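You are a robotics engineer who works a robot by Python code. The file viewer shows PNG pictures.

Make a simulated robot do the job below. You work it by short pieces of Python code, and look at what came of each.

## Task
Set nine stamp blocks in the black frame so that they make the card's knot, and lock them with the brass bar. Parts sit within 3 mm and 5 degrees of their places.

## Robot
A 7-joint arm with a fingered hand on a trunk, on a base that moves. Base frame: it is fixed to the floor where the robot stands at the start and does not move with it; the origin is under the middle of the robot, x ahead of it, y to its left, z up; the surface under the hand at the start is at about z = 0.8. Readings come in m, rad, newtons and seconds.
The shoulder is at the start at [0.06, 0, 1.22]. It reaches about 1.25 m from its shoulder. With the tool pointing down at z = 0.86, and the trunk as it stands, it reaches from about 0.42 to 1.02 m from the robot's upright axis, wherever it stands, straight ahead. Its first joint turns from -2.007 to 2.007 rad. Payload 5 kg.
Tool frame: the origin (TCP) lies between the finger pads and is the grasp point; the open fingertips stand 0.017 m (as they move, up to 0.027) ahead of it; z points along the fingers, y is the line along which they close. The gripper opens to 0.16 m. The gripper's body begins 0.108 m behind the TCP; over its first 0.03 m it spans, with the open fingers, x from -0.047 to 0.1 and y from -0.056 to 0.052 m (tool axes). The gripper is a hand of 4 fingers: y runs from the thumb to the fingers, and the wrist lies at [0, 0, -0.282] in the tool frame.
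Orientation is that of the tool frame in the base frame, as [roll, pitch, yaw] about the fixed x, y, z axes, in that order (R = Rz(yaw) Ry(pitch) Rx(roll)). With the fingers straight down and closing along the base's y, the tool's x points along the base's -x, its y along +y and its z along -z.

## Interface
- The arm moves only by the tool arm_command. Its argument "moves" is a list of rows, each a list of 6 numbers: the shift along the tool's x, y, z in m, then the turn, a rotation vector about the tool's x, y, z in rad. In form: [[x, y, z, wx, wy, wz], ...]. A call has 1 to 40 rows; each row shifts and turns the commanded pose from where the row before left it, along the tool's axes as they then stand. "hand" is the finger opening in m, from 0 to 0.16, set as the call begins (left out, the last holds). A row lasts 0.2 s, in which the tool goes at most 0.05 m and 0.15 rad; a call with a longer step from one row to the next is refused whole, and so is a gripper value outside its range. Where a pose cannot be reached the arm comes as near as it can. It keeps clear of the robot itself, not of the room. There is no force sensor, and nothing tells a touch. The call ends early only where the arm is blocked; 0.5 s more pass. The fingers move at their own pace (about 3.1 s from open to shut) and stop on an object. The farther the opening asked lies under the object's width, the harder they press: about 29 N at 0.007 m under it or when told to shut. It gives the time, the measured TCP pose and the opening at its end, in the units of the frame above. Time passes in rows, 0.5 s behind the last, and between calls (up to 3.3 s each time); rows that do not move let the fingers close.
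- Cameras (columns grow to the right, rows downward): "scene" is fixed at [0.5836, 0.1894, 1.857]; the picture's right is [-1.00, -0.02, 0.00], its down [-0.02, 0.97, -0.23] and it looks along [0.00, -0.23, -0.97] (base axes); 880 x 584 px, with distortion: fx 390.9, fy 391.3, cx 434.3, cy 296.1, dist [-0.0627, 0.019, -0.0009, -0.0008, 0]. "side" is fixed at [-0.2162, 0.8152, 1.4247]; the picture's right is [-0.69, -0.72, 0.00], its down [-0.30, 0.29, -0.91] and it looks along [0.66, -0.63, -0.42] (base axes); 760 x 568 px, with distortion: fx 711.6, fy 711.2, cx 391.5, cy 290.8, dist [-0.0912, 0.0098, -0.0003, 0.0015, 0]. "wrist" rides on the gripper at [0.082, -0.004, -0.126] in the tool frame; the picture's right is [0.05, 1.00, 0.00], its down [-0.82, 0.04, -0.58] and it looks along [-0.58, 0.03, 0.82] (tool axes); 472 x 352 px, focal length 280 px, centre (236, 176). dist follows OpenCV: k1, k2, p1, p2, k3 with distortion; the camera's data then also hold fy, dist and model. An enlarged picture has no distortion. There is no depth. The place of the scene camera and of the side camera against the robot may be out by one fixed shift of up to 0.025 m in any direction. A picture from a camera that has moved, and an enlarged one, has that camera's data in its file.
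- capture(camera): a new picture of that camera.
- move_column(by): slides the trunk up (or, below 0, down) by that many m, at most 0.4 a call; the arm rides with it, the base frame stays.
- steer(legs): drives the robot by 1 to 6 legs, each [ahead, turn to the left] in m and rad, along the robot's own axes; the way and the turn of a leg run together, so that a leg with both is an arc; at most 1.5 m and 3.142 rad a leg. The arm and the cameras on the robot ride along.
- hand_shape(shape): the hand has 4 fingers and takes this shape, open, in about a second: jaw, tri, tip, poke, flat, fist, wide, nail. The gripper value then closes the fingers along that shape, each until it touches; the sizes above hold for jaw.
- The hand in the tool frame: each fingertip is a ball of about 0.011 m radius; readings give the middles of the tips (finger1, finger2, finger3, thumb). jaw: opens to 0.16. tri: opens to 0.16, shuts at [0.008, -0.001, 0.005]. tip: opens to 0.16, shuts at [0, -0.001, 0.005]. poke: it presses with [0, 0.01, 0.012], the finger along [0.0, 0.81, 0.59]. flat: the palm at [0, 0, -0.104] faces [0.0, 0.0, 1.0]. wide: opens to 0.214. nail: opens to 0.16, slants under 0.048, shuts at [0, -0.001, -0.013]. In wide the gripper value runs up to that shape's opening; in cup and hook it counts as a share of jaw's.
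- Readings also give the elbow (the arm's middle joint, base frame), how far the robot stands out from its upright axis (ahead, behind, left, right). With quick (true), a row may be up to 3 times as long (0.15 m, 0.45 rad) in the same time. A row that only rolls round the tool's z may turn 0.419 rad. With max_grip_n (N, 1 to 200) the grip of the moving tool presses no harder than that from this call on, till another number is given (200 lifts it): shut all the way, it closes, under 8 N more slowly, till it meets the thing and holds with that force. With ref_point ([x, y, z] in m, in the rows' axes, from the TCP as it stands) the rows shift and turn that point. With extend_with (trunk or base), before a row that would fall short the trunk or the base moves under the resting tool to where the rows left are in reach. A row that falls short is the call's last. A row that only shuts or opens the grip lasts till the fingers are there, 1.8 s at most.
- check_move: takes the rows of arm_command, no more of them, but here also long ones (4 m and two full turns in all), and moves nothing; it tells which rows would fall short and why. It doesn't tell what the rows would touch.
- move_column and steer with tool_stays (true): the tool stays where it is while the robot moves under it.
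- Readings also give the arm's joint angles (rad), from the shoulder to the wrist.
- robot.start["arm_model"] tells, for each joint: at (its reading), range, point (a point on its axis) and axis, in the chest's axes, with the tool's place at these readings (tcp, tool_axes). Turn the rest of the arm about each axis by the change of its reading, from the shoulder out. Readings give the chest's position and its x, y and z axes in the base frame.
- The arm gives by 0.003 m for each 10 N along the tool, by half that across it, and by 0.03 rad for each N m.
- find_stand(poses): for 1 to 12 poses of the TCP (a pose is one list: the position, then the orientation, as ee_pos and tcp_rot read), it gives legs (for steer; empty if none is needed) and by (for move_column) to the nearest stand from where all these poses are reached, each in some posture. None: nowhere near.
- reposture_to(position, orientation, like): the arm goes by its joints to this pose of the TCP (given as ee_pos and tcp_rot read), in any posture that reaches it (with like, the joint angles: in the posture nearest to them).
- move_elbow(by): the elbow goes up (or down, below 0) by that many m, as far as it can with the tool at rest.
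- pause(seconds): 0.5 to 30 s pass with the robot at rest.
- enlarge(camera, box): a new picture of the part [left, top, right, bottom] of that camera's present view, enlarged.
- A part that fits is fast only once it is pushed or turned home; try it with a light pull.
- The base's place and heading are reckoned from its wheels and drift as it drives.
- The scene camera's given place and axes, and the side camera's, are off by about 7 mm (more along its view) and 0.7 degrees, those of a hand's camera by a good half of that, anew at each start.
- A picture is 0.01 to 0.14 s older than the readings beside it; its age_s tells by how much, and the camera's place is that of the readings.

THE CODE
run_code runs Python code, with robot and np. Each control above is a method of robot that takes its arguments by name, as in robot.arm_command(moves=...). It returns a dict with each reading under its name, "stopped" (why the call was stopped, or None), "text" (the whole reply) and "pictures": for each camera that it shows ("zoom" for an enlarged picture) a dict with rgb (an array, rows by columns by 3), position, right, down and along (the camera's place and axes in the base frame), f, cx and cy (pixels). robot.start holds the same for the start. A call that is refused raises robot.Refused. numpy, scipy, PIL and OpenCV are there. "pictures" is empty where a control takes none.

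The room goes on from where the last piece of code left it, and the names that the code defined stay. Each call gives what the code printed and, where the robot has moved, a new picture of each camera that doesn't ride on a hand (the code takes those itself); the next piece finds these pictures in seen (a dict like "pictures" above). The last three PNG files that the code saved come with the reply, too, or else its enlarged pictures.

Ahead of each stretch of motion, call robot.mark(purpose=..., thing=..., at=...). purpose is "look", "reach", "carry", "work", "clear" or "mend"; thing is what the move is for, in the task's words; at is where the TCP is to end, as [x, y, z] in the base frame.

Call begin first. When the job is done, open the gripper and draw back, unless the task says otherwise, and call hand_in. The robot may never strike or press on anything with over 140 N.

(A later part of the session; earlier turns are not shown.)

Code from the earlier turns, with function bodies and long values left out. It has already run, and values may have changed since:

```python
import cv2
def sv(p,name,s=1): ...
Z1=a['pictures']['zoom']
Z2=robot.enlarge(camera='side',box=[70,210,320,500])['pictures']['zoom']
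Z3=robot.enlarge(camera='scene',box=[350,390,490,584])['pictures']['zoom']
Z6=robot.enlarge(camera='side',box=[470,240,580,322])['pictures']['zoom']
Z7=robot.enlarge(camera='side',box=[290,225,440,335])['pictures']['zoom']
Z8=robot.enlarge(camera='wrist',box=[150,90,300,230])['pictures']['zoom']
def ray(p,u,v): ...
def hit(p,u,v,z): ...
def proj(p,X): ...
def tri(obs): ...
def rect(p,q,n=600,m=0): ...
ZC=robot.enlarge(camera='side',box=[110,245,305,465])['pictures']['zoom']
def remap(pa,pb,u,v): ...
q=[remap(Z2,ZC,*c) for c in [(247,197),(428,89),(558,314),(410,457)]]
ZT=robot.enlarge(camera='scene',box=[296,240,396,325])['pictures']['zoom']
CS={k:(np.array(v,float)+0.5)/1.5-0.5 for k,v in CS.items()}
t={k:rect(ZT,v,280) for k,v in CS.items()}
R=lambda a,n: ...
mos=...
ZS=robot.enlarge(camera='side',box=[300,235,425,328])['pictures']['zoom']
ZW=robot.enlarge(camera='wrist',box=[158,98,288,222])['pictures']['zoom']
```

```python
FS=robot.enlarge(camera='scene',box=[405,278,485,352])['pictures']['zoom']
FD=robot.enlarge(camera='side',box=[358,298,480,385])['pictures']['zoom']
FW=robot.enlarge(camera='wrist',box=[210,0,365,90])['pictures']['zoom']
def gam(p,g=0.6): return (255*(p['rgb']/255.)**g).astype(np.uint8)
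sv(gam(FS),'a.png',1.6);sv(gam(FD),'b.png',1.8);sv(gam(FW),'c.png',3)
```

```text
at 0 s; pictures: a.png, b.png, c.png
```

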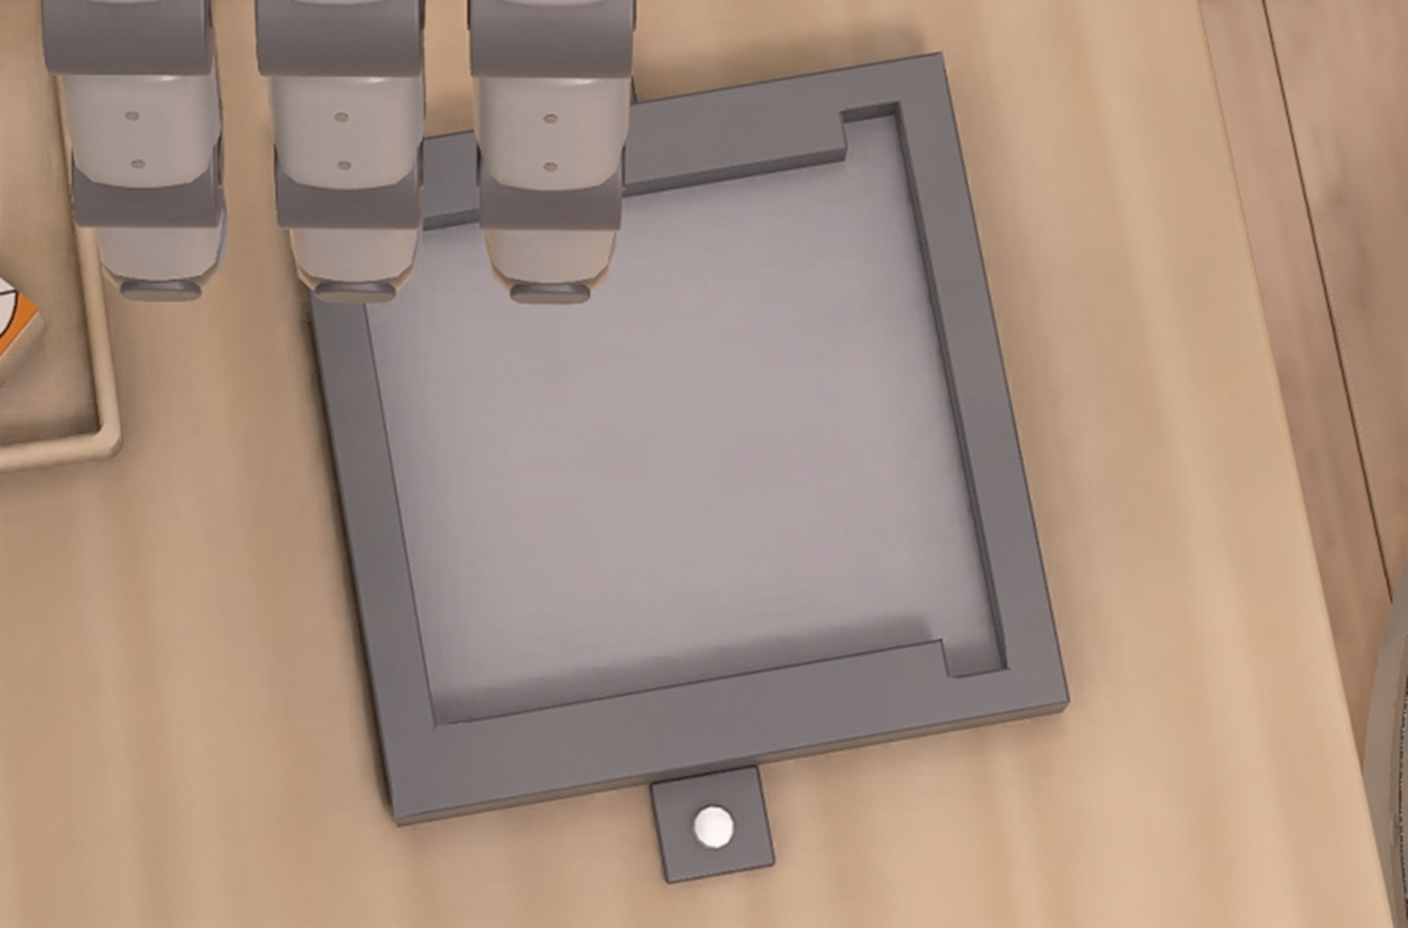

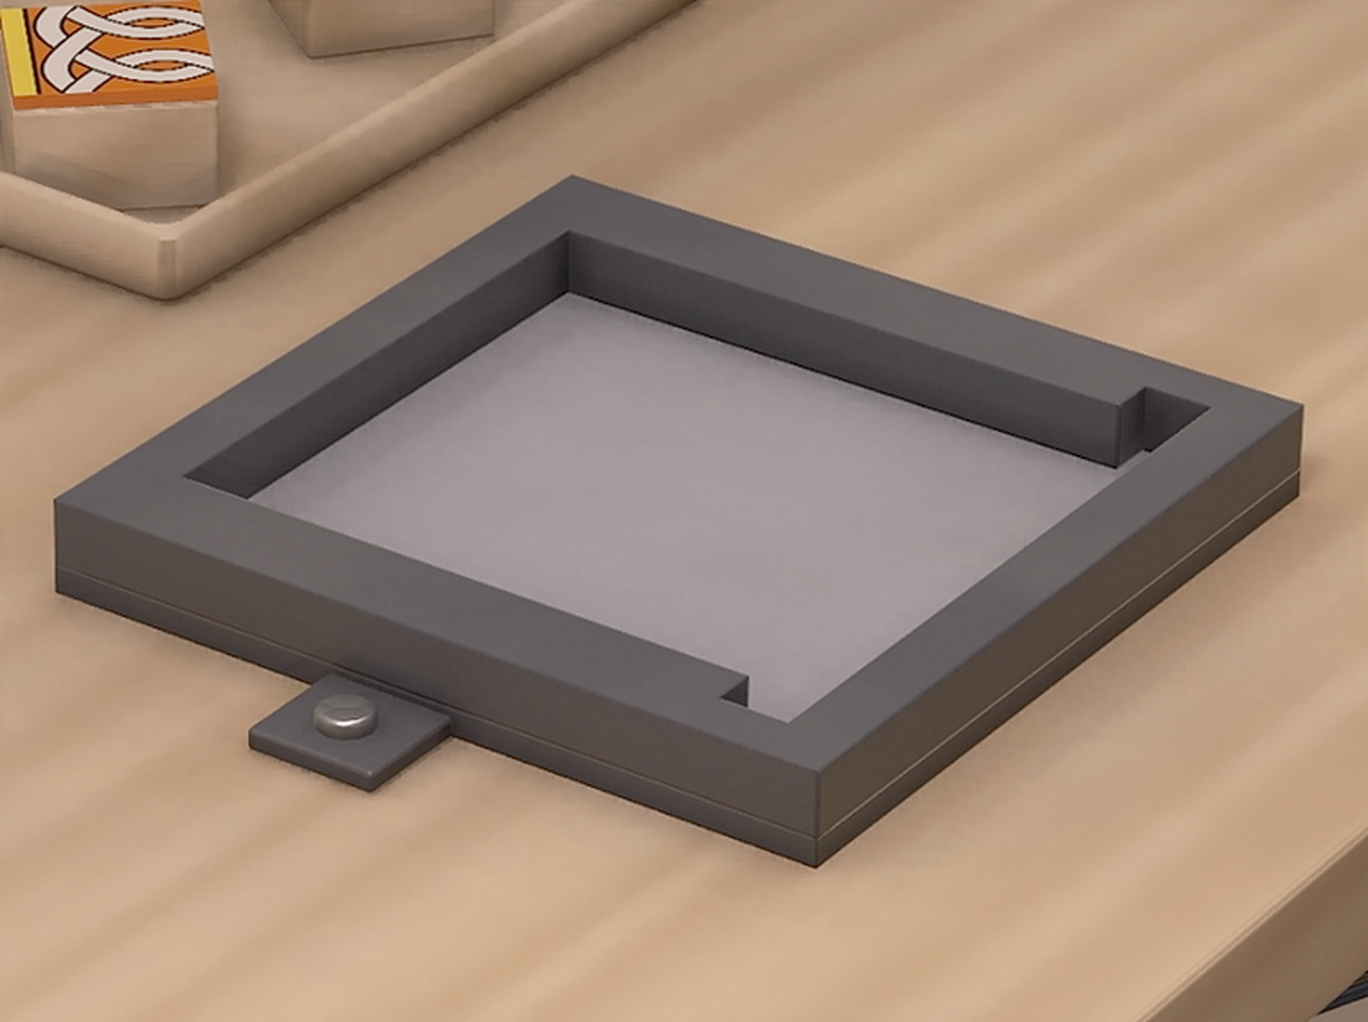

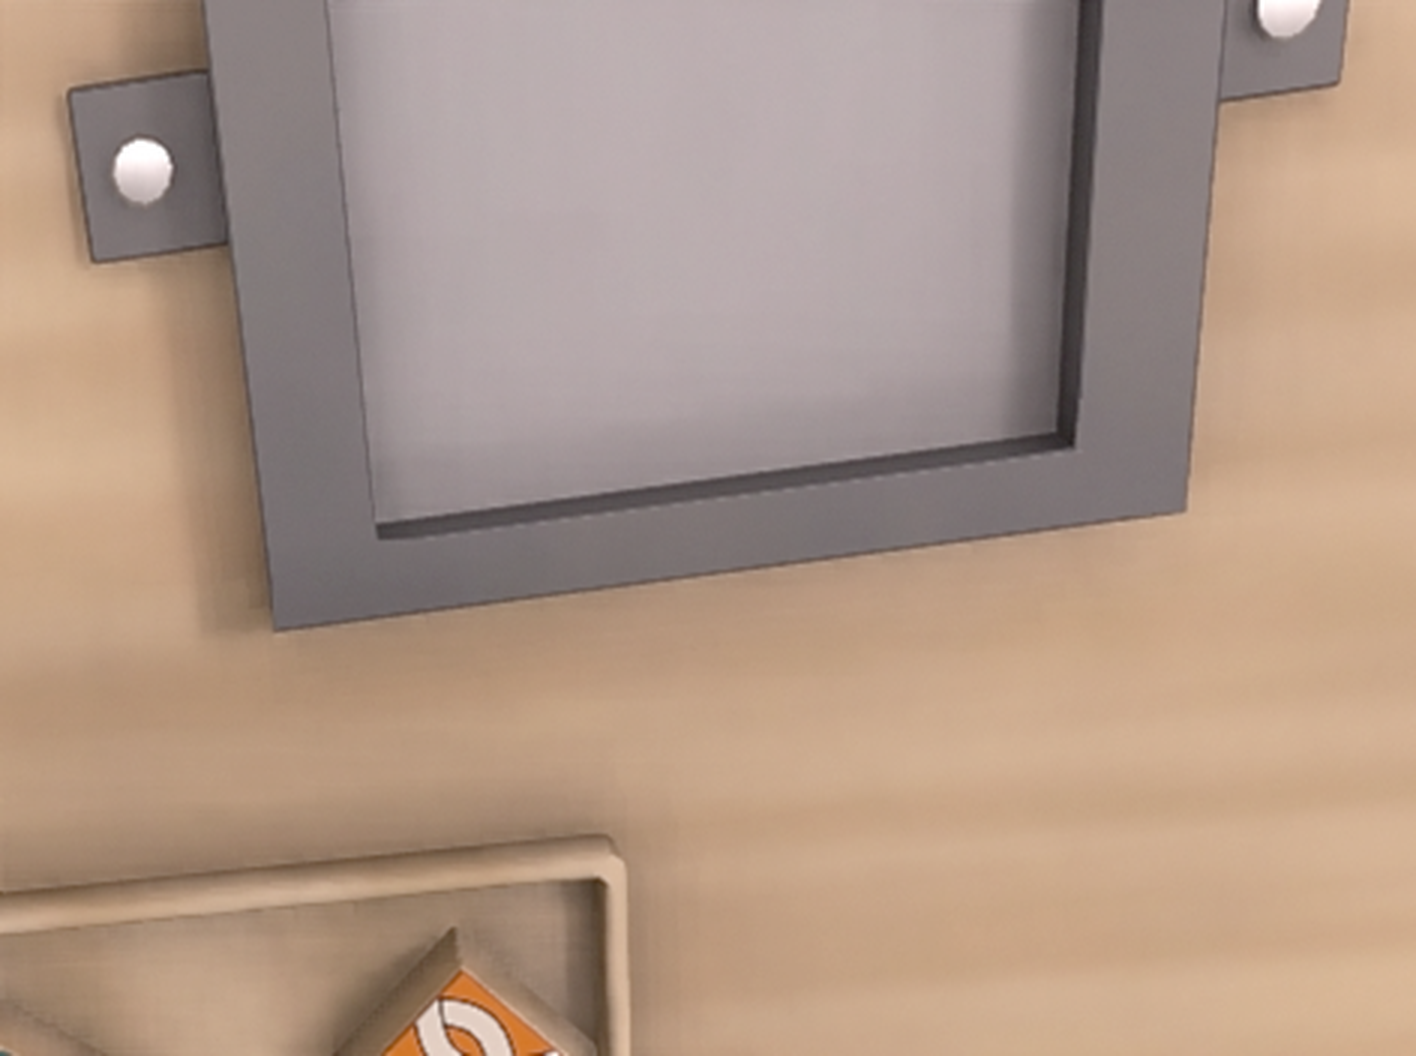

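```python
from scipy.optimize import least_squares
from scipy.spatial.transform import Rotation as Rot
np.set_printoptions(precision=4,suppress=True,linewidth=160)
def un(v,s): return (np.array(v,float)+0.5)/s-0.5
CW={'P':[(391,1023),(352,910),(499,892),(534,1006)],'O1':[(609,972),(567,860),(714,833),(753,946)],
'O2':[(893,860),(1012,932),(916,1015),(800,942)],'O3':[(1155,741),(1016,808),(935,692),(1074,626)],
'O4':[(1167,188),(1035,318),(901,208),(1029,71)],'T1':[(285,642),(249,499),(421,486),(446,629)],
'T2':[(432,413),(257,417),(229,254),(409,251)],'T3':[(490,285),(568,135),(736,216),(653,365)],
'T4':[(1087,374),(1137,517),(975,564),(919,428)],'K':[(599,605),(588,461),(762,460),(766,605)]}
CD={'P':[(499,199),(636,234),(532,288),(396,251)],'O1':[(366,289),(511,323),(411,383),(265,346)],
'O2':[(231,433),(48,445),(41,374),(220,363)],'O3':[(127,571),(179,494),(360,508),(312,584)],
'O4':[(648,763),(635,677),(831,668),(847,754)],'T1':[(927,325),(1065,370),(950,422),(813,379)],
'T2':[(1003,455),(1122,401),(1261,449),(1143,504)],'T3':[(1064,516),(1120,592),(937,613),(884,537)],
'T4':[(547,677),(372,646),(456,571),(629,601)],'K':[(721,434),(851,486),(720,540),(589,489)]}
# block yaw = direction of the canonical "up" (yellow side); corners TL,TR,BR,BL in (up,left)
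CC=np.array([[1,1],[1,-1],[-1,-1],[-1,1]])*0.5
def rz(a): return np.array([[np.cos(a),-np.sin(a)],[np.sin(a),np.cos(a)]])
def bpt(k,i,low=False):
    def f(P): 
        xy=np.array([P[k+'x'],P[k+'y']])+rz(P[k+'a'])@CC[i]*P['s']
        return np.array([*xy,P['zt']-(P['H'] if low else 0)])
    return f
def fpt(u,v,z):
    def f(P):
        g=lambda e: eval(e,{},P)
        xy=np.array([P['fx'],P['fy']])+rz(P['fa'])@np.array([g(u),g(v)])
        return np.array([*xy,g(z)])
    return f
OBS=[]  # (cam, picture, uv, point function, sigma px)
for k in CS:
    for i in range(4):
        OBS.append(('scene',ZT,CS[k][i],bpt(k,i),0.8))
        OBS.append(('side',ZS,un(CD[k][i],1.8),bpt(k,i),0.8))
        OBS.append(('wrist',ZW,un(CW[k][i],3),bpt(k,i),0.7))
for k,i,uv in [('K',2,(722,650)),('O1',2,(413,490)),('T3',2,(938,725)),('T4',0,(551,790)),('P',2,(535,391))]:
    OBS.append(('side',ZS,un(uv,1.8),bpt(k,i,True),1.5))
FP={'oFL':('w1','a3','zf'),'oFR':('w1','-a3','zf'),'oNL':('-L3','a3','zf'),'oNR':('-L3','-a3','zf'),
'iFL':('0','a','zf'),'iFR':('0','-a','zf'),'n1L':('-L1','a','zf'),'n1R':('-L1','-a','zf'),'n2L':('-L1','a2','zf'),'n2R':('-L1','-a2','zf'),
'n3L':('-L2','a2','zf'),'n3R':('-L2','-a2','zf'),'bFR':('0','-a','zfl'),'bFL':('0','a','zfl'),'b1R':('-L1','-a','zfl'),'b3R':('-L2','-a2','zfl'),
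'tFL':('w1','a3','z0'),'tNL':('-L3','a3','z0'),'tNR':('-L3','-a3','z0')}
for n,uv in {'oFL':(396,816),'oNL':(1069,701),'oNR':(941,52),'iFL':(436,725),'n1L':(941,639),'n2L':(948,677),'n3L':(1009,669),'n1R':(845,147),'n2R':(841,111),'n3R':(899,102),'b1R':(845,160)}.items():
    OBS.append(('scene',FS,un(uv,1.6),fpt(*FP[n]),0.8))
for n,uv in {'oFL':(54,499),'oFR':(573,174),'oNR':(1304,405),'oNL':(819,771),'iFL':(183,477),'iFR':(568,231),'n1R':(1119,404),'n2R':(1145,387),'n3R':(1211,407),'n1L':(748,676),'n2L':(720,698),'n3L':(788,722),'bFR':(569,292),'b1R':(1117,467),'tFL':(56,592),'tNL':(817,867),'tNR':(1299,494)}.items():
    OBS.append(('side',FD,un(uv,1.8),fpt(*FP[n]),0.8))
for n,uv in {'oFR':(274,631),'oFL':(1186,512),'iFR':(378,540),'iFL':(1075,447),'bFL':(1057,432)}.items():
    OBS.append(('wrist',FW,un(uv,3),fpt(*FP[n]),0.6))
P={'s':0.034,'zt':0.825,'H':0.022,'fx':0.63,'fy':0.0,'fa':-0.15,'w1':0.012,'a3':0.07,'L3':0.13,'a':0.053,'L1':0.105,'L2':0.118,'a2':0.06,'zf':0.817,'zfl':0.805,'z0':0.8}
for k in CS:
    c=np.array([hit(ZT,*uv,0.825) for uv in CS[k]]); m=c.mean(0); d=c[0]+c[1]-c[2]-c[3]
    P[k+'x'],P[k+'y'],P[k+'a']=m[0],m[1],np.arctan2(d[1],d[0])
PRI={}
for c,st,sr in (('scene',0.015,0.012),('side',0.015,0.012),('wrist',0.003,0.006)):
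    for i in range(6): P[f'{c}{i}']=0.; PRI[f'{c}{i}']=(0.,st if i<3 else sr)
def cor(p,cam,Q=None):
    Q=Q or P
    A=np.array([p['right'],p['down'],p['along']]).T
    U,_,Vt=np.linalg.svd(A);A=U@Vt
    d=np.array([Q[f'{cam}{i}'] for i in range(6)])
    B=A@Rot.from_rotvec(d[3:]).as_matrix()
    q=dict(p);q['position']=np.array(p['position'])+A@d[:3];q['right'],q['down'],q['along']=B.T
    return q
def solve(verbose=True):
    keys=list(P)
    def res(x):
        Q=dict(zip(keys,x));r=[];cache={}
        for cam,p,uv,f,sg in OBS:
            if id(p) not in cache: cache[id(p)]=cor(p,cam,Q)
            r+=list((proj(cache[id(p)],f(Q))[0]-uv)/sg)
        r+=[(Q[k]-m)/s for k,(m,s) in PRI.items()]
        return np.array(r)
    s=least_squares(res,[P[k] for k in keys],x_scale=0.01,loss='soft_l1',f_scale=2)
    P.update(zip(keys,map(float,s.x)))
    sd=np.sqrt(np.diag(np.linalg.pinv(s.jac.T@s.jac)))
    if verbose:
        print('rms',np.sqrt(np.mean(s.fun**2)),'max',np.abs(s.fun).max())
        print('; '.join(f'{k}={P[k]:.4f}({d*1000:.1f})' for k,d in zip(keys,sd)))
    return s
s=solve()
```

```text
rms 0.7140011168132182 max 3.480007477264573
s=0.0360(0.4); zt=0.8166(6.0); H=0.0232(0.4); fx=0.6419(3.4); fy=-0.0001(3.3); fa=0.1818(4.9); w1=0.0120(0.2); a3=0.0734(0.8); L3=0.1351(1.5); a=0.0553(0.6); L1=0.1104(1.3); L2=0.1234(1.4); a2=0.0637(0.7); zf=0.8056(6.1); zfl=0.7938(6.2); z0=0.7887(6.2); Px=0.9494(5.8); Py=-0.1511(4.1); Pa=-1.3574(6.9); O1x=0.9285(5.6); O1y=-0.0993(3.8); O1a=-1.2968(6.8); O2x=0.9363(5.6); O2y=-0.0409(3.8); O2a=2.5335(6.9); O3x=0.8687(5.0); O3y=-0.0147(3.6); O3a=0.6305(7.0); O4x=0.7444(4.0); O4y=-0.0307(3.4); O4a=0.9170(6.5); T1x=0.8366(4.8); T1y=-0.1667(3.9); T1a=-1.4414(6.8); T2x=0.7815(4.3); T2y=-0.1671(3.8); T2a=0.0817(6.7); T3x=0.7603(4.1); T3y=-0.1113(3.5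); T3a=-2.0375(6.6); T4x=0.8053(4.4); T4y=-0.0251(3.5); T4a=1.9885(6.5); Kx=0.8246(4.6); Ky=-0.0971(3.6); Ka=-1.5133(6.6); scene0=-0.0233(4.7); scene1=-0.0082(5.3); scene2=0.0013(7.6); scene3=-0.0087(4.3); scene4=0.0062(3.6); scene5=0.0057(4.8); side0=-0.0019(6.5); side1=0.0034(4.9); side2=0.0006(12.6); side3=0.0004(0.9); side4=-0.0026(4.5); side5=-0.0002(2.2); wrist0=0.0003(2.9); wrist1=-0.0006(2.9); wrist2=-0.0005(2.9); wrist3=-0.0076(2.2); wrist4=-0.0027(3.9); wrist5=-0.0051(4.2)
at 0 s; pictures: none, as the robot has not moved
```

```python
H1=robot.enlarge(camera='side',box=[355,100,480,195])['pictures']['zoom']
sv(gam(H1),'a.png',1.6)
BD=robot.enlarge(camera='side',box=[485,250,565,310])['pictures']['zoom']
sv(gam(BD),'b.png',1.6)
BW=robot.enlarge(camera='wrist',box=[0,0,100,60])['pictures']['zoom']
sv(gam(BW),'c.png',2)
c=cor(Z6,'side')
for uv in [(284,393),(319,400),(471,261)]: print(hit(c,*uv,P['z0']))
```

```text
[ 0.5915 -0.299   0.7887]
[ 0.581  -0.3027  0.7887]
[ 0.6123 -0.4243  0.7887]
at 0 s; pictures: a.png, b.png, c.png
```

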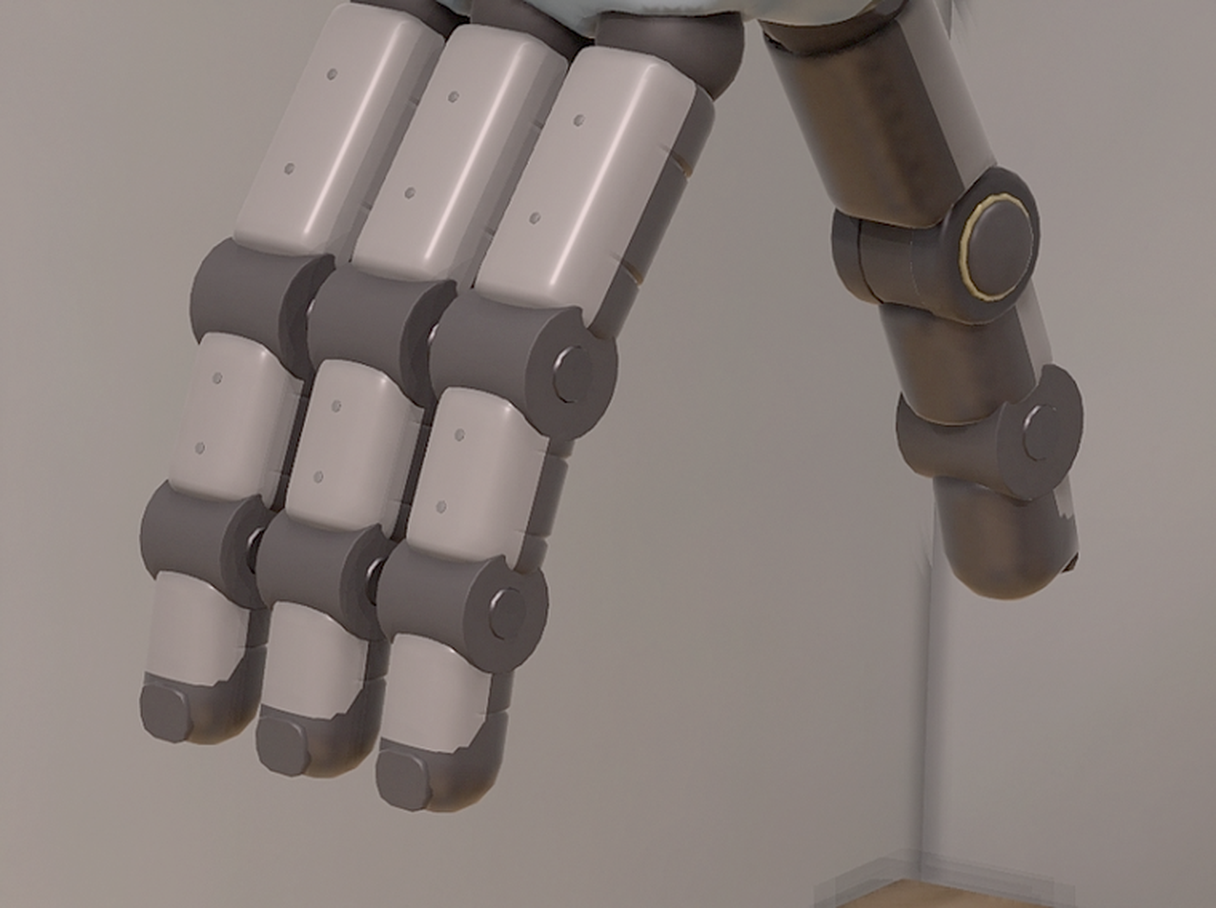

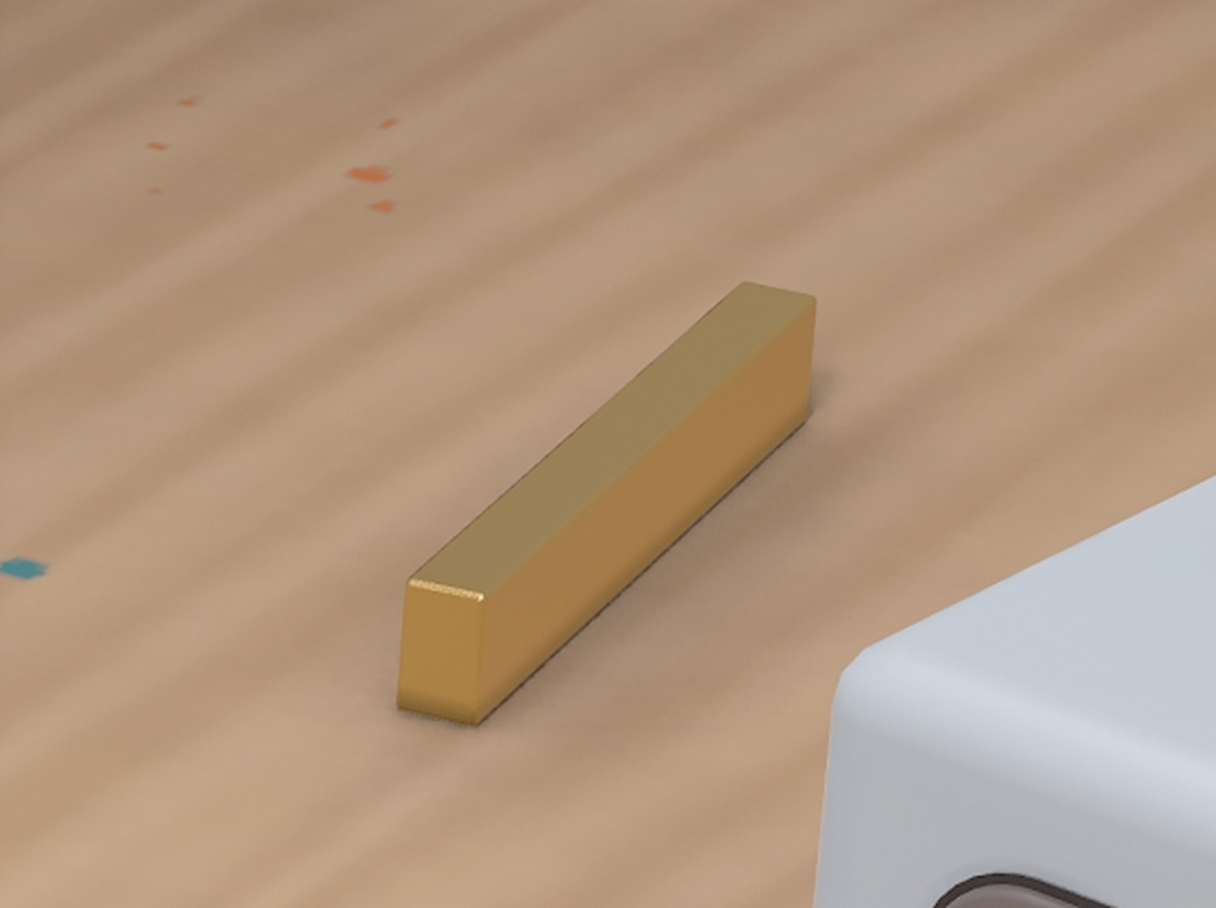

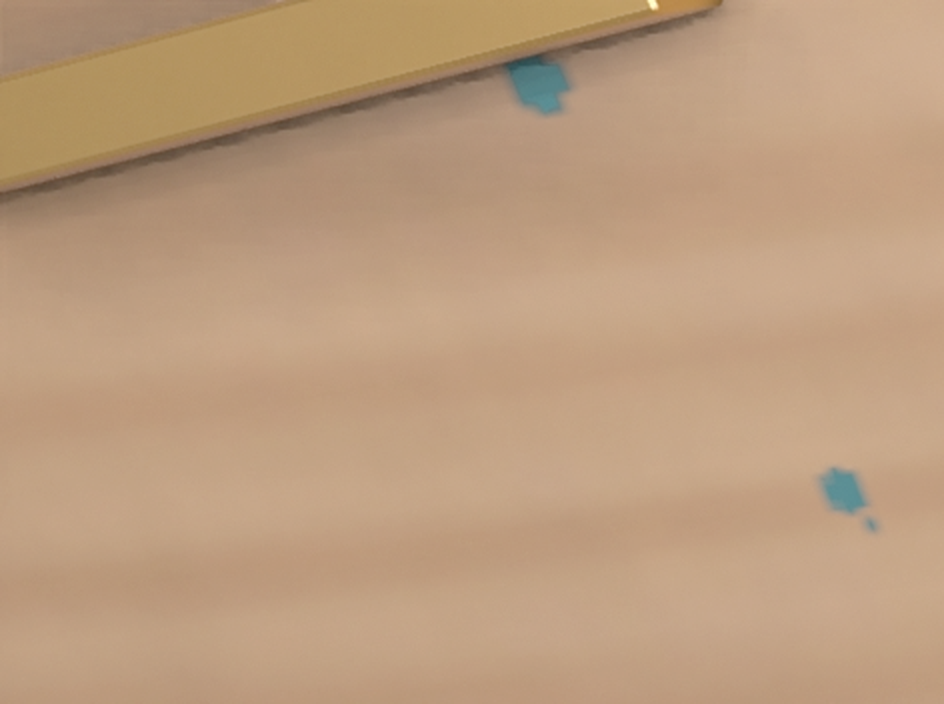

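```python
S0=robot.start['pictures']['scene']; cs=cor(S0,'scene')
for uv in [(258,82),(266,220),(272,320),(293,580)]: print('back edge',hit(cs,*uv,P['z0']))
for uv in [(436,57),(545,580)]: print('front edge',hit(cs,*uv,P['z0']))
c=cor(Z1,'scene')
print('tray',[hit(c,*uv,P['z0']+0.013) for uv in [(160,127),(185,513),(720,437)]])
cd=cor(Z2,'side')
print('card',hit(cd,609,335,P['z0']),hit(cd,401,551,P['z0']), tri([(cd,432,22),(cor(Z3,'scene'),262,126)]))
names=list(CS)
def sqd(pt,k):
    q=np.abs(rz(-P[k+'a'])@(pt-np.array([P[k+'x'],P[k+'y']])))-P['s']/2
    return np.linalg.norm(np.maximum(q,0))
for k in names[:-1]:
    for nm,da in (('up',0),('lat',np.pi/2)):
        out=[]
        for sg in (1,-1):
            d=sg*np.array([np.cos(P[k+'a']+da),np.sin(P[k+'a']+da)])
            pt=np.array([P[k+'x'],P[k+'y']])+d*(0.018+0.011+0.005)
            out+= [(j,round((sqd(pt,j)-0.0125)*1000,1)) for j in names if j!=k and sqd(pt,j)<0.022]
        print(k,nm,round(np.degrees(P[k+'a']+da),1),out)
```

```text
back edge [ 1.1907 -0.7735  0.7887]
back edge [ 1.1052 -0.2849  0.7887]
back edge [1.0559 0.0137 0.7887]
back edge [0.9471 0.6659 0.7887]
front edge [ 0.6066 -0.8748  0.7887]
front edge [0.3215 0.6603 0.7887]
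tray [array([ 1.0127, -0.1753,  0.8017]), array([0.9806, 0.035 , 0.8017]), array([ 0.704 , -0.0081,  0.8017])]
card [0.6112 0.2173 0.7887] [0.489  0.4911 0.7887] (array([0.7517, 0.278 , 1.0557]), [np.float64(0.00038851514442692916), np.float64(0.00038851514442697887)])
P up -77.8 [('O1', np.float64(-8.9))]
P lat 12.2 []
O1 up -74.3 [('P', np.float64(-9.4)), ('O2', np.float64(0.3))]
O1 lat 15.7 []
O2 up 145.2 [('O3', np.float64(2.3))]
O2 lat 235.2 [('O1', np.float64(2.0))]
O3 up 36.1 [('T4', np.float64(-0.3))]
O3 lat 126.1 []
O4 up 52.5 [('T4', np.float64(8.0))]
O4 lat 142.5 []
T1 up -82.6 [('K', np.float64(5.7))]
T1 lat 7.4 [('T2', np.float64(-9.6))]
T2 up 4.7 [('T1', np.float64(-9.8))]
T2 lat 94.7 [('T3', np.float64(-4.2))]
T3 up -116.7 [('T2', np.float64(6.8))]
T3 lat -26.7 [('T2', np.float64(9.1)), ('K', np.float64(7.5))]
T4 up 113.9 []
T4 lat 203.9 [('O4', np.float64(-1.9)), ('O3', np.float64(-5.3))]
at 0 s; pictures: none, as the robot has not moved
```

```python
def Rdown(ydeg):
    a=np.radians(ydeg); y=np.array([np.cos(a),np.sin(a),0]); z=np.array([0,0,-1.]); return np.array([np.cross(y,z),y,z]).T
def Rof(r): return Rot.from_euler('xyz',r['tcp_rot']).as_matrix()
CMD={'p':np.array([0.6338,-0.0764,1.1143]),'R':Rdown(90)}
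LAST={'r':robot.start}
def yang(R): return np.degrees(np.arctan2(R[1,1],R[0,1]))
def plan(way,ydeg=None,R=None,vmax=0.04,wmax=0.14,blend=0.03,turn=(0,1),acc=0.014,vend=None):
    """rows through the waypoints, corners rounded, eased at both ends; the turn is spread over the share 'turn' of the way"""
    pts=[CMD['p']]+[np.array(w,float) for w in way]
    path=[pts[0]]
    for i in range(1,len(pts)-1):
        a,b,c=pts[i-1],pts[i],pts[i+1]
        b_=blend[i-1] if np.ndim(blend) else blend
        d1=min(b_,np.linalg.norm(b-a)*0.5);d2=min(b_,np.linalg.norm(c-b)*0.5)
        p0=b+(a-b)/np.linalg.norm(a-b)*d1;p2=b+(c-b)/np.linalg.norm(c-b)*d2
        path+=[(1-t)**2*p0+2*t*(1-t)*b+t*t*p2 for t in np.linspace(0,1,12)]
    path.append(pts[-1]);path=np.array(path)
    s=np.r_[0,np.cumsum(np.linalg.norm(np.diff(path,axis=0),axis=1)+1e-9)];L=s[-1]
    R0=CMD['R']
    if R is None: R=R0 if ydeg is None else Rdown(ydeg)
    y0=yang(R0); y1=yang(R) if ydeg is None else ydeg
    dy=np.radians(y1-y0)
    Rz_=lambda a:Rot.from_rotvec([0,0,a]).as_matrix()
    rest=Rot.from_matrix((Rz_(dy)@R0).T@R).as_rotvec()
    g=np.linspace(0,1,801)
    w=np.clip((g-turn[0])/(turn[1]-turn[0]),0,1); w=0.5*w+0.5*(3*w*w-2*w**3)
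    ang=np.hypot(dy,np.linalg.norm(rest))
    ss=g*L
    v=np.minimum(vmax,np.minimum(np.sqrt(2*acc*ss+0.003**2),np.sqrt(2*acc*(L-ss)+0.003**2)))
    if vend is not None: v=np.minimum(v,vend[0]+np.sqrt(2*acc*np.maximum(L-ss-vend[1],0)))
    dt=np.maximum(np.diff(ss)/(0.5*(v[1:]+v[:-1])),np.diff(w)*ang/wmax)
    T=np.r_[0,np.cumsum(dt)];n=max(1,int(np.ceil(T[-1])))
    gi=np.interp(np.linspace(0,T[-1],n+1),T,g)[1:]
    rows=[];p,Rc=CMD['p'],R0
    for x in gi:
        q=np.array([np.interp(x*L,s,path[:,j]) for j in range(3)]);ww=np.interp(x,g,w)
        Rn=Rz_(dy*ww)@R0@Rot.from_rotvec(rest*ww).as_matrix()
        rows.append([*map(float,Rc.T@(q-p)),*map(float,Rot.from_matrix(Rc.T@Rn).as_rotvec())]);p,Rc=q,Rn
    return rows,p,Rc
def rep(r):
    LAST['r']=r;R=Rof(r)
    print('t',r['clock'],'stop',r['stopped'],'pos',r['ee_pos'],'err mm',np.round((np.array(r['ee_pos'])-CMD['p'])*1000,1),'rot err deg',np.round(np.degrees(Rot.from_matrix(R@CMD['R'].T).as_rotvec()),2),'grip',r['grip_width'])
    print('  tips',r['fingertips'],'j',r['joint angles'])
def go(way,ydeg=None,hand=None,force=None,pre=0,post=0,**kw):
    rows,p,Rc=plan(way,ydeg,**kw)
    rows=[[0.]*6]*pre+rows+[[0.]*6]*post
    a={}
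    if hand is not None:a['hand']=hand
    if force is not None:a['max_grip_n']=force
    r=robot.arm_command(moves=rows,**a);CMD['p'],CMD['R']=p,Rc
    print(len(rows),'rows');rep(r);return r
def grip(w,force=None,n=1):
    a={} if force is None else {'max_grip_n':force}
    r=robot.arm_command(moves=[[0.]*6]*n,hand=w,**a);rep(r);return r
tgt=[0.875,-0.105,0.93]
rows,_,_=plan([tgt],15.7); print(robot.check_move(moves=rows)['text'])
robot.mark(purpose='reach',thing='orange edge stamp block',at=[0.928,-0.099,0.82])
r=robot.hand_shape(shape='tip');rep(r)
r=go([tgt],15.7,hand=0.05)
print(r['text'])
W1=robot.capture(camera='wrist')['pictures']['wrist'];sv(W1,'a.png',2.5)
```

```text
every row is in reach
fingertips at the last pose, as now bent (base frame): [[0.953, -0.052, 0.924], [0.961, -0.081, 0.924], [0.97, -0.109, 0.924], [0.786, -0.13, 0.927]]
t 0.9 stop None pos [0.6342, -0.0759, 1.1147] err mm [0.4 0.5 0.4] rot err deg [0.15 0.06 0.03] grip 0.1597
  tips [[0.0293, 0.1217, -0.0121], [-0.0004, 0.0901, 0.0072], [-0.0299, 0.1222, -0.012], [-0.0001, -0.0931, 0.0036]] j [0.44, 0.365, 0.367, 1.965, -0.171, 0.841, -1.55]
13 rows
t 4.0 stop None pos [0.8748, -0.1049, 0.9296] err mm [-0.2  0.1 -0.4] rot err deg [ 0.26  0.35 -0.05] grip 0.0493
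  tips [[0.0297, 0.1251, -0.0151], [0.0, 0.0348, 0.0076], [-0.0299, 0.1254, -0.0147], [0.0002, -0.0373, 0.0039]] j [0.133, 0.969, 0.007, 1.278, -0.003, 0.901, -0.401]
clock: 4.0
ee_pos: [0.8748, -0.1049, 0.9296]
tcp_rot: [-3.137, -0.006, 1.844]
grip_width: 0.0493
shape: tip
fingertips: [[0.0297, 0.1251, -0.0151], [0.0, 0.0348, 0.0076], [-0.0299, 0.1254, -0.0147], [0.0002, -0.0373, 0.0039]]
joint angles: [0.133, 0.969, 0.007, 1.278, -0.003, 0.901, -0.401]
elbow: [0.4916, -0.0605, 1.4638]
joints allow a turn about the tool's z of: [4.014, -3.142]
trunk travel left (down, up): [-0.575, 0.415]
robot x, y, heading: [-0.0012, -0.002, 0.006]
stands out: [1.02, 0.31, 0.35, 0.35]
chest position: [0.0002, 0.0002, 1.219]
chest axes: [[1.0, 0.0, -0.0002], [0.0, 1.0, -0.0001], [0.0002, 0.0001, 1.0]]
at 4 s; pictures: scene, side, a.png
```

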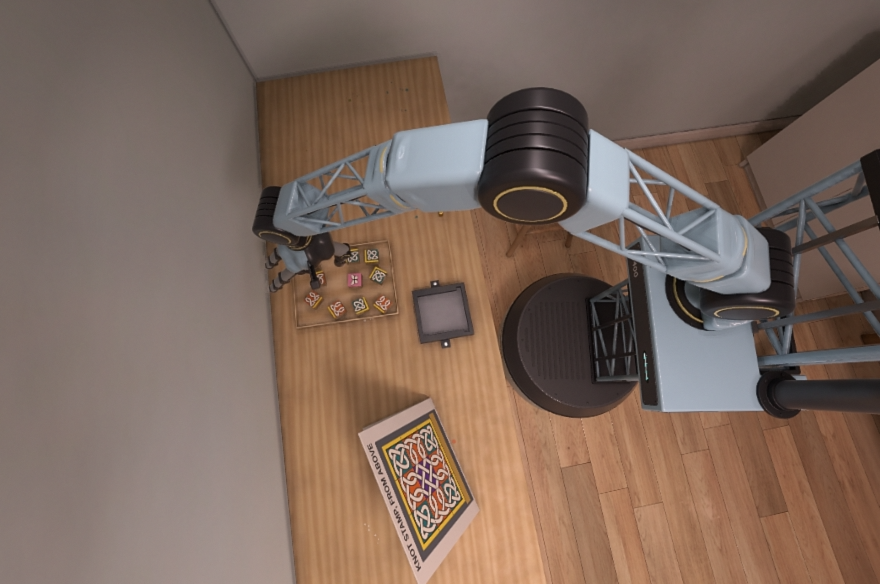

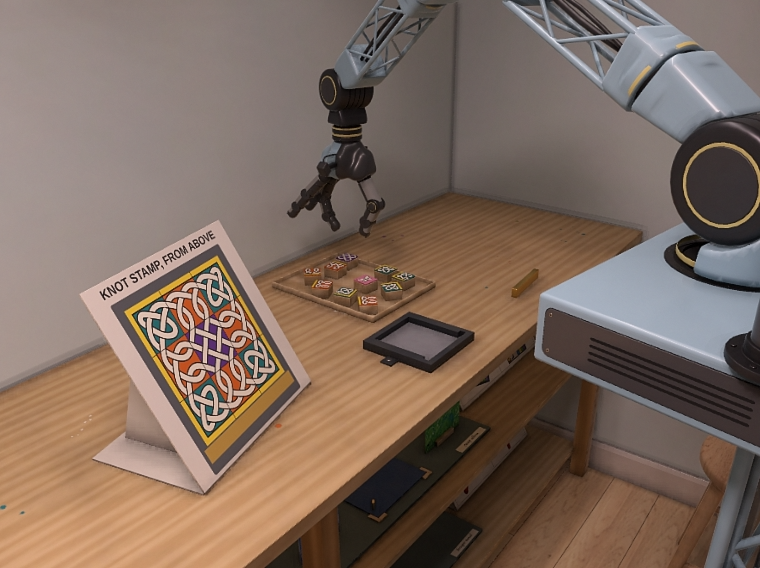

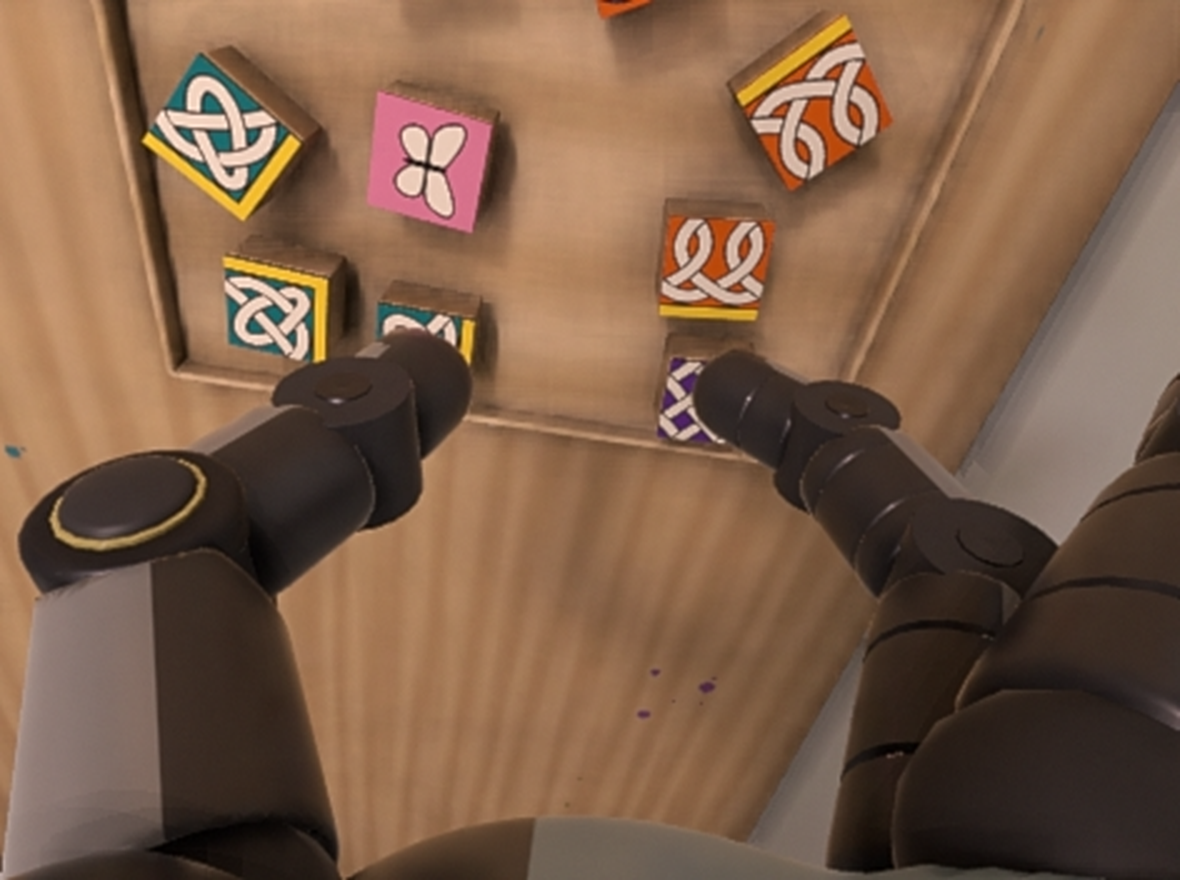

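```python
from scipy.ndimage import map_coordinates, gaussian_filter
N=160
def white(rgb): return rgb.astype(np.float32).min(2)
TPL={'O':np.mean([rect(ZT,CS[k]+0,N).astype(np.float32) for k in ['O1']],0)}
# templates from the card: fit the card's yellow square precisely first
card=rect(ZC,q,840,80)
cq=np.array([(77.5,80),(926,82),(934,917),(76.5,916)])
Hc=cv2.getPerspectiveTransform(np.float32([[0,0],[3,0],[3,3],[0,3]]),np.float32(cq))
def cell(i,j):
    c=cv2.perspectiveTransform(np.float32([[[j,i],[j+1,i],[j+1,i+1],[j,i+1]]]),Hc)[0]
    return warpq(card,c)
def warpq(rgb,c,n=N):
    H=cv2.getPerspectiveTransform(np.float32([[-.5,-.5],[n-.5,-.5],[n-.5,n-.5],[-.5,n-.5]]),np.float32(c))
    return cv2.warpPerspective(rgb,H,(n,n),flags=cv2.INTER_CUBIC|cv2.WARP_INVERSE_MAP)
TPL={'T':np.mean([np.rot90(cell(i,j),n) for n,(i,j) in enumerate([(0,0),(0,2),(2,2),(2,0)])],0),
     'O':np.mean([np.rot90(cell(i,j),n) for n,(i,j) in enumerate([(0,1),(1,2),(2,1),(1,0)])],0),
     'P':np.mean([np.rot90(cell(1,1),n) for n in range(4)],0)}
def zoom_on(cam,X,pad=1.35,base=None):
    p=base or robot.capture(camera=cam)['pictures'][cam]
    uv=proj(cor(p,cam),X);c=(uv.min(0)+uv.max(0))/2;h=(uv.max(0)-uv.min(0))/2*pad
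    Hh,Ww=p['rgb'].shape[:2]
    hx=max(h[0],h[1]*Ww/Hh,Ww/12);hy=hx*Hh/Ww
    box=[max(0,c[0]-hx),max(0,c[1]-hy),min(Ww,c[0]+hx),min(Hh,c[1]+hy)]
    return robot.enlarge(camera=cam,box=[int(round(b)) for b in box])['pictures']['zoom']
def corners(k): return np.array([bpt(k,i)(P) for i in range(4)])
zs={k:zoom_on('wrist',corners(k),1.7,W1) for k in ['O1','O2','T3','T2']}
def drawq(p,uv,s=2,col=(0,255,0),im=None):
    if im is None: im=cv2.resize(p['rgb'],None,fx=s,fy=s,interpolation=cv2.INTER_CUBIC)
    cv2.polylines(im,[np.int32(np.round(((np.array(uv)+.5)*s-.5)*16))],True,col,1,cv2.LINE_AA,4);return im
ims=[drawq(zs[k],proj(cor(zs[k],'wrist'),corners(k)),1.5) for k in zs]
sv(np.vstack([np.hstack(ims[:2]),np.hstack(ims[2:])]),'a.png')
sv(np.hstack([TPL[k] for k in TPL]).astype(np.uint8),'b.png',2)
WS=robot.enlarge(camera='scene',box=[250,290,330,350])['pictures']['zoom'];sv(gam(WS),'c.png')
```

```text
at 4 s; pictures: a.png, b.png, c.png
```

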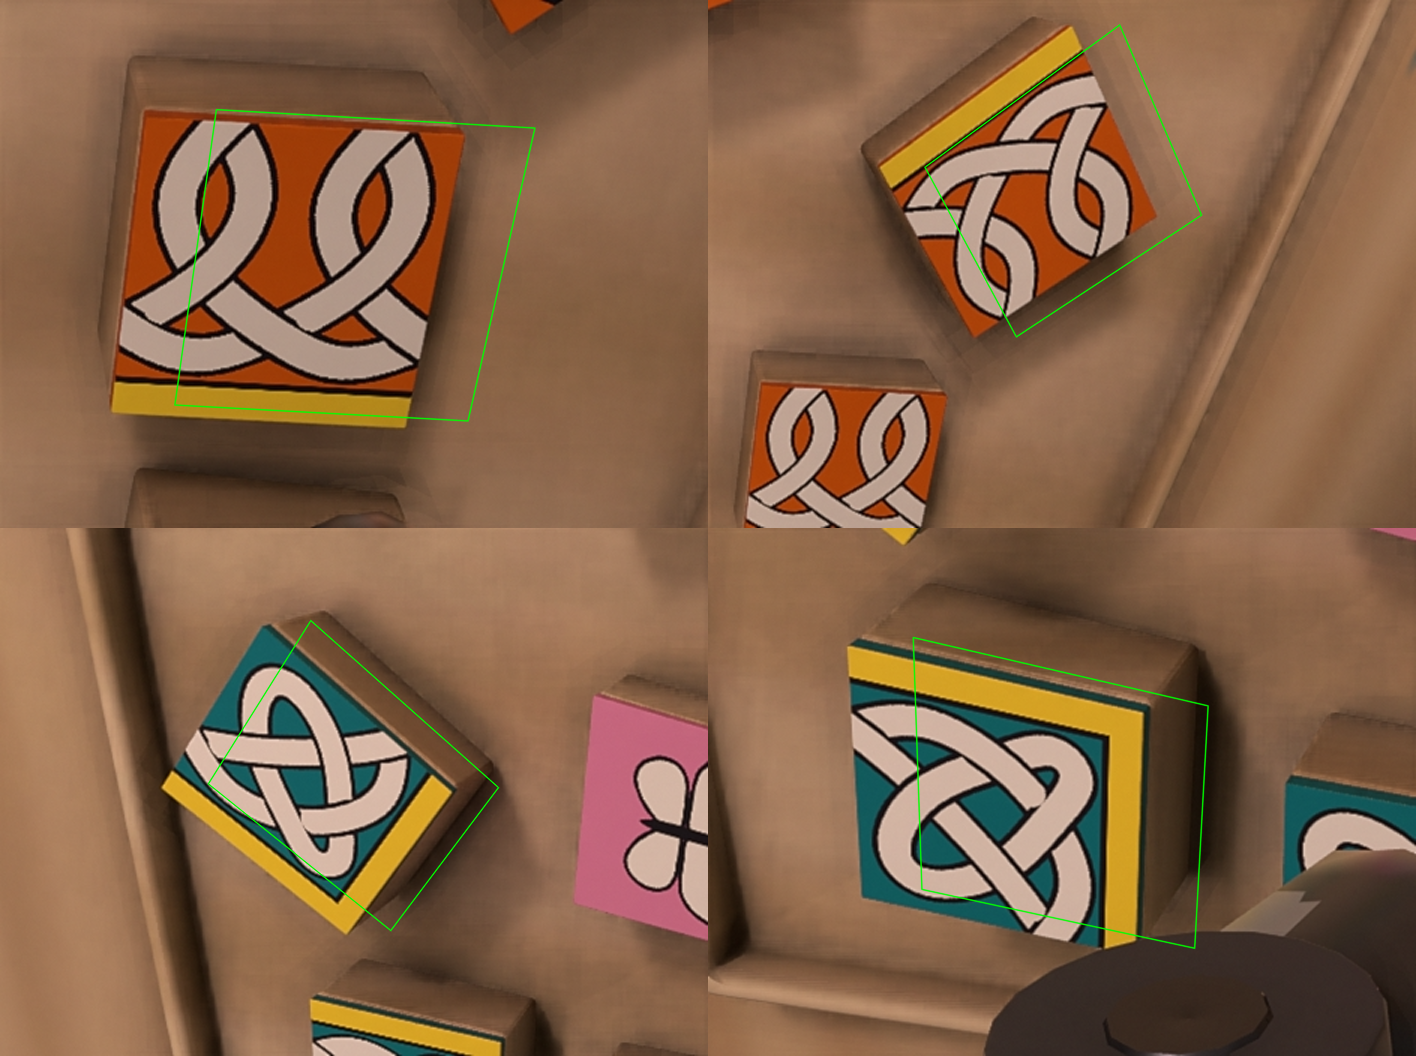

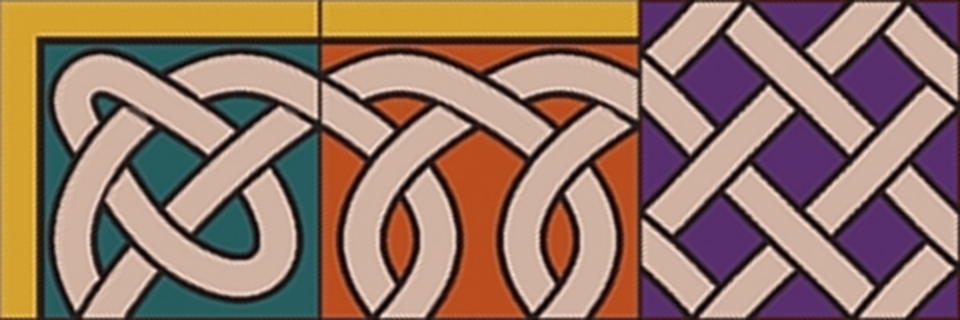

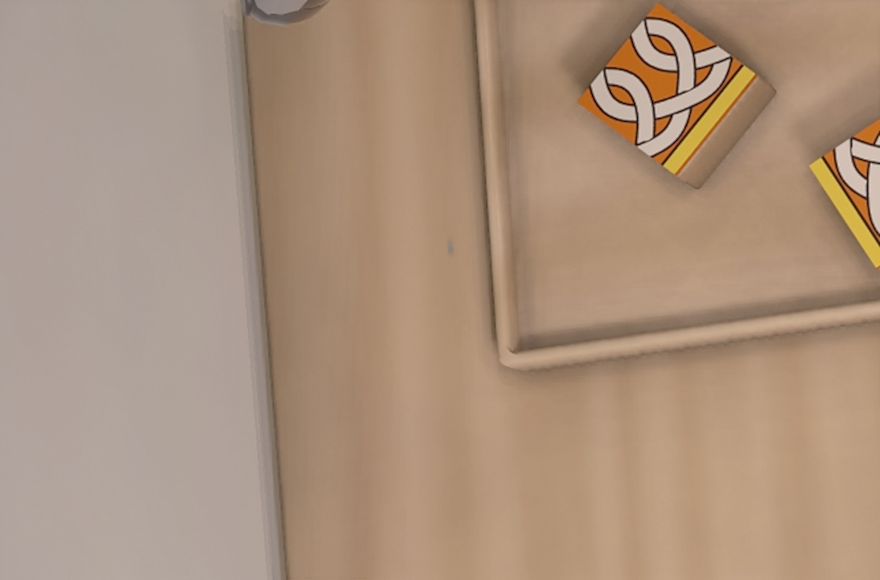

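```python
U4=np.float32([[-.5,-.5],[N-.5,-.5],[N-.5,N-.5],[-.5,N-.5]])
def feat(rgb):
    a=rgb.astype(np.float32); return a[...,1]*0.5+a[...,2]*0.5
def fit_tex(p,uv0,kind,search=True,mask=None):
    img=feat(p['rgb']);uv=np.array(uv0,float);T=feat(TPL[kind])
    Hh,Ww=img.shape
    if search:
        H=cv2.getPerspectiveTransform(U4,np.float32(uv-uv.min(0)))
        sz=np.int32(np.ceil(uv.max(0)-uv.min(0)))
        t=cv2.warpPerspective(TPL[kind].astype(np.float32),H,tuple(sz));m=cv2.warpPerspective(np.ones((N,N),np.float32),H,tuple(sz))
        size=np.linalg.norm(uv[0]-uv[2]);pad=int(size*0.3)
        big=cv2.copyMakeBorder(p['rgb'].astype(np.float32),600,600,600,600,cv2.BORDER_REPLICATE)
        x0,y0=np.int32(np.round(uv.min(0)))+600-pad
        win=big[y0:y0+sz[1]+2*pad,x0:x0+sz[0]+2*pad]
        win=cv2.GaussianBlur(win,(0,0),size/80)
        c=cv2.matchTemplate(win,t,cv2.TM_CCOEFF_NORMED,mask=np.dstack([m]*3))
        c[~np.isfinite(c)]=-1
        j,i=np.unravel_index(c.argmax(),c.shape);uv=uv+[i-pad,j-pad]
    gx,gy=np.meshgrid(np.arange(5,N-5,2.),np.arange(5,N-5,2.));G=np.stack([gx.ravel(),gy.ravel()],1)
    sc=np.linalg.norm(uv[0]-uv[2])/(N*1.414)
    for sg in (4,2,1):
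        Tb=gaussian_filter(T,sg);tv=map_coordinates(Tb,[G[:,1],G[:,0]],order=1);tv=(tv-tv.mean())/tv.std()
        Ib=gaussian_filter(img,max(0.5,np.hypot(sg,0.7)*sc))
        def samp(x):
            H=cv2.getPerspectiveTransform(U4,np.float32(x.reshape(4,2)));w=np.c_[G,np.ones(len(G))]@H.T;w=w[:,:2]/w[:,2:]
            return w
        w=samp(uv.ravel());ok=(w[:,0]>2)&(w[:,0]<Ww-3)&(w[:,1]>2)&(w[:,1]<Hh-3)
        if mask is not None: ok&=map_coordinates(mask.astype(float),[w[:,1],w[:,0]],order=0)>0.5
        if sg==4: ok&=(np.abs(G-N/2).max(1)<N/2-10)
        iv=map_coordinates(Ib,[w[ok,1],w[ok,0]],order=1);m0,s0=iv.mean(),iv.std()
        def res(x):
            w=samp(x[:8])[ok];return (map_coordinates(Ib,[w[:,1],w[:,0]],order=1,mode='nearest')-m0)/s0*x[8]+x[9]-tv[ok]
        def jac(x):
            r0=res(x);return np.stack([(res(x+np.eye(10)[i]*(0.1 if i<8 else .01))-res(x-np.eye(10)[i]*(0.1 if i<8 else .01)))/(0.2 if i<8 else .02) for i in range(10)],1)
        s=least_squares(res,np.r_[uv.ravel(),1,0],jac=jac,loss='cauchy',f_scale=0.35,max_nfev=25)
        uv=s.x[:8].reshape(4,2)
    return uv,float(np.sqrt(np.median(s.fun**2)))
fits={}
for k in zs:
    fits[k],e=fit_tex(zs[k],proj(cor(zs[k],'wrist'),corners(k)),k[0]);print(k,e)
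ims=[drawq(zs[k],fits[k],1.5) for k in zs]
sv(np.vstack([np.hstack(ims[:2]),np.hstack(ims[2:])]),'a.png')
FT1=robot.enlarge(camera='wrist',box=[125,110,215,200])['pictures']['zoom']
FT2=robot.enlarge(camera='wrist',box=[255,115,345,205])['pictures']['zoom']
def tipsW(r): return np.array(r['ee_pos'])+np.array(r['fingertips'])@Rof(r).T
def draw_ball(im,p,c,s,rad=0.011):
    d=c-p['position'];L=np.linalg.norm(d);d/=L;e1=np.cross(d,[0,0,1.]);e1/=np.linalg.norm(e1);e2=np.cross(d,e1)
    th=np.linspace(0,2*np.pi,60)[:,None];X=c-d*rad*rad/L+np.sqrt(rad**2-(rad*rad/L)**2)*(np.cos(th)*e1+np.sin(th)*e2)
    drawq(p,proj(p,X),s,im=im)
R1=LAST['r'];tw=tipsW(R1);o=[]
for z,i in ((FT1,3),(FT2,1)):
    im=cv2.resize(gam(z,0.5),None,fx=1.5,fy=1.5,interpolation=cv2.INTER_CUBIC);draw_ball(im,z,tw[i],1.5);o.append(im)
sv(np.hstack(o),'b.png')
```

```text
O1 0.07891429042468578
O2 0.08972604623434255
T3 0.0951954437576632
T2 0.06509277839462518
at 4 s; pictures: a.png, b.png
```

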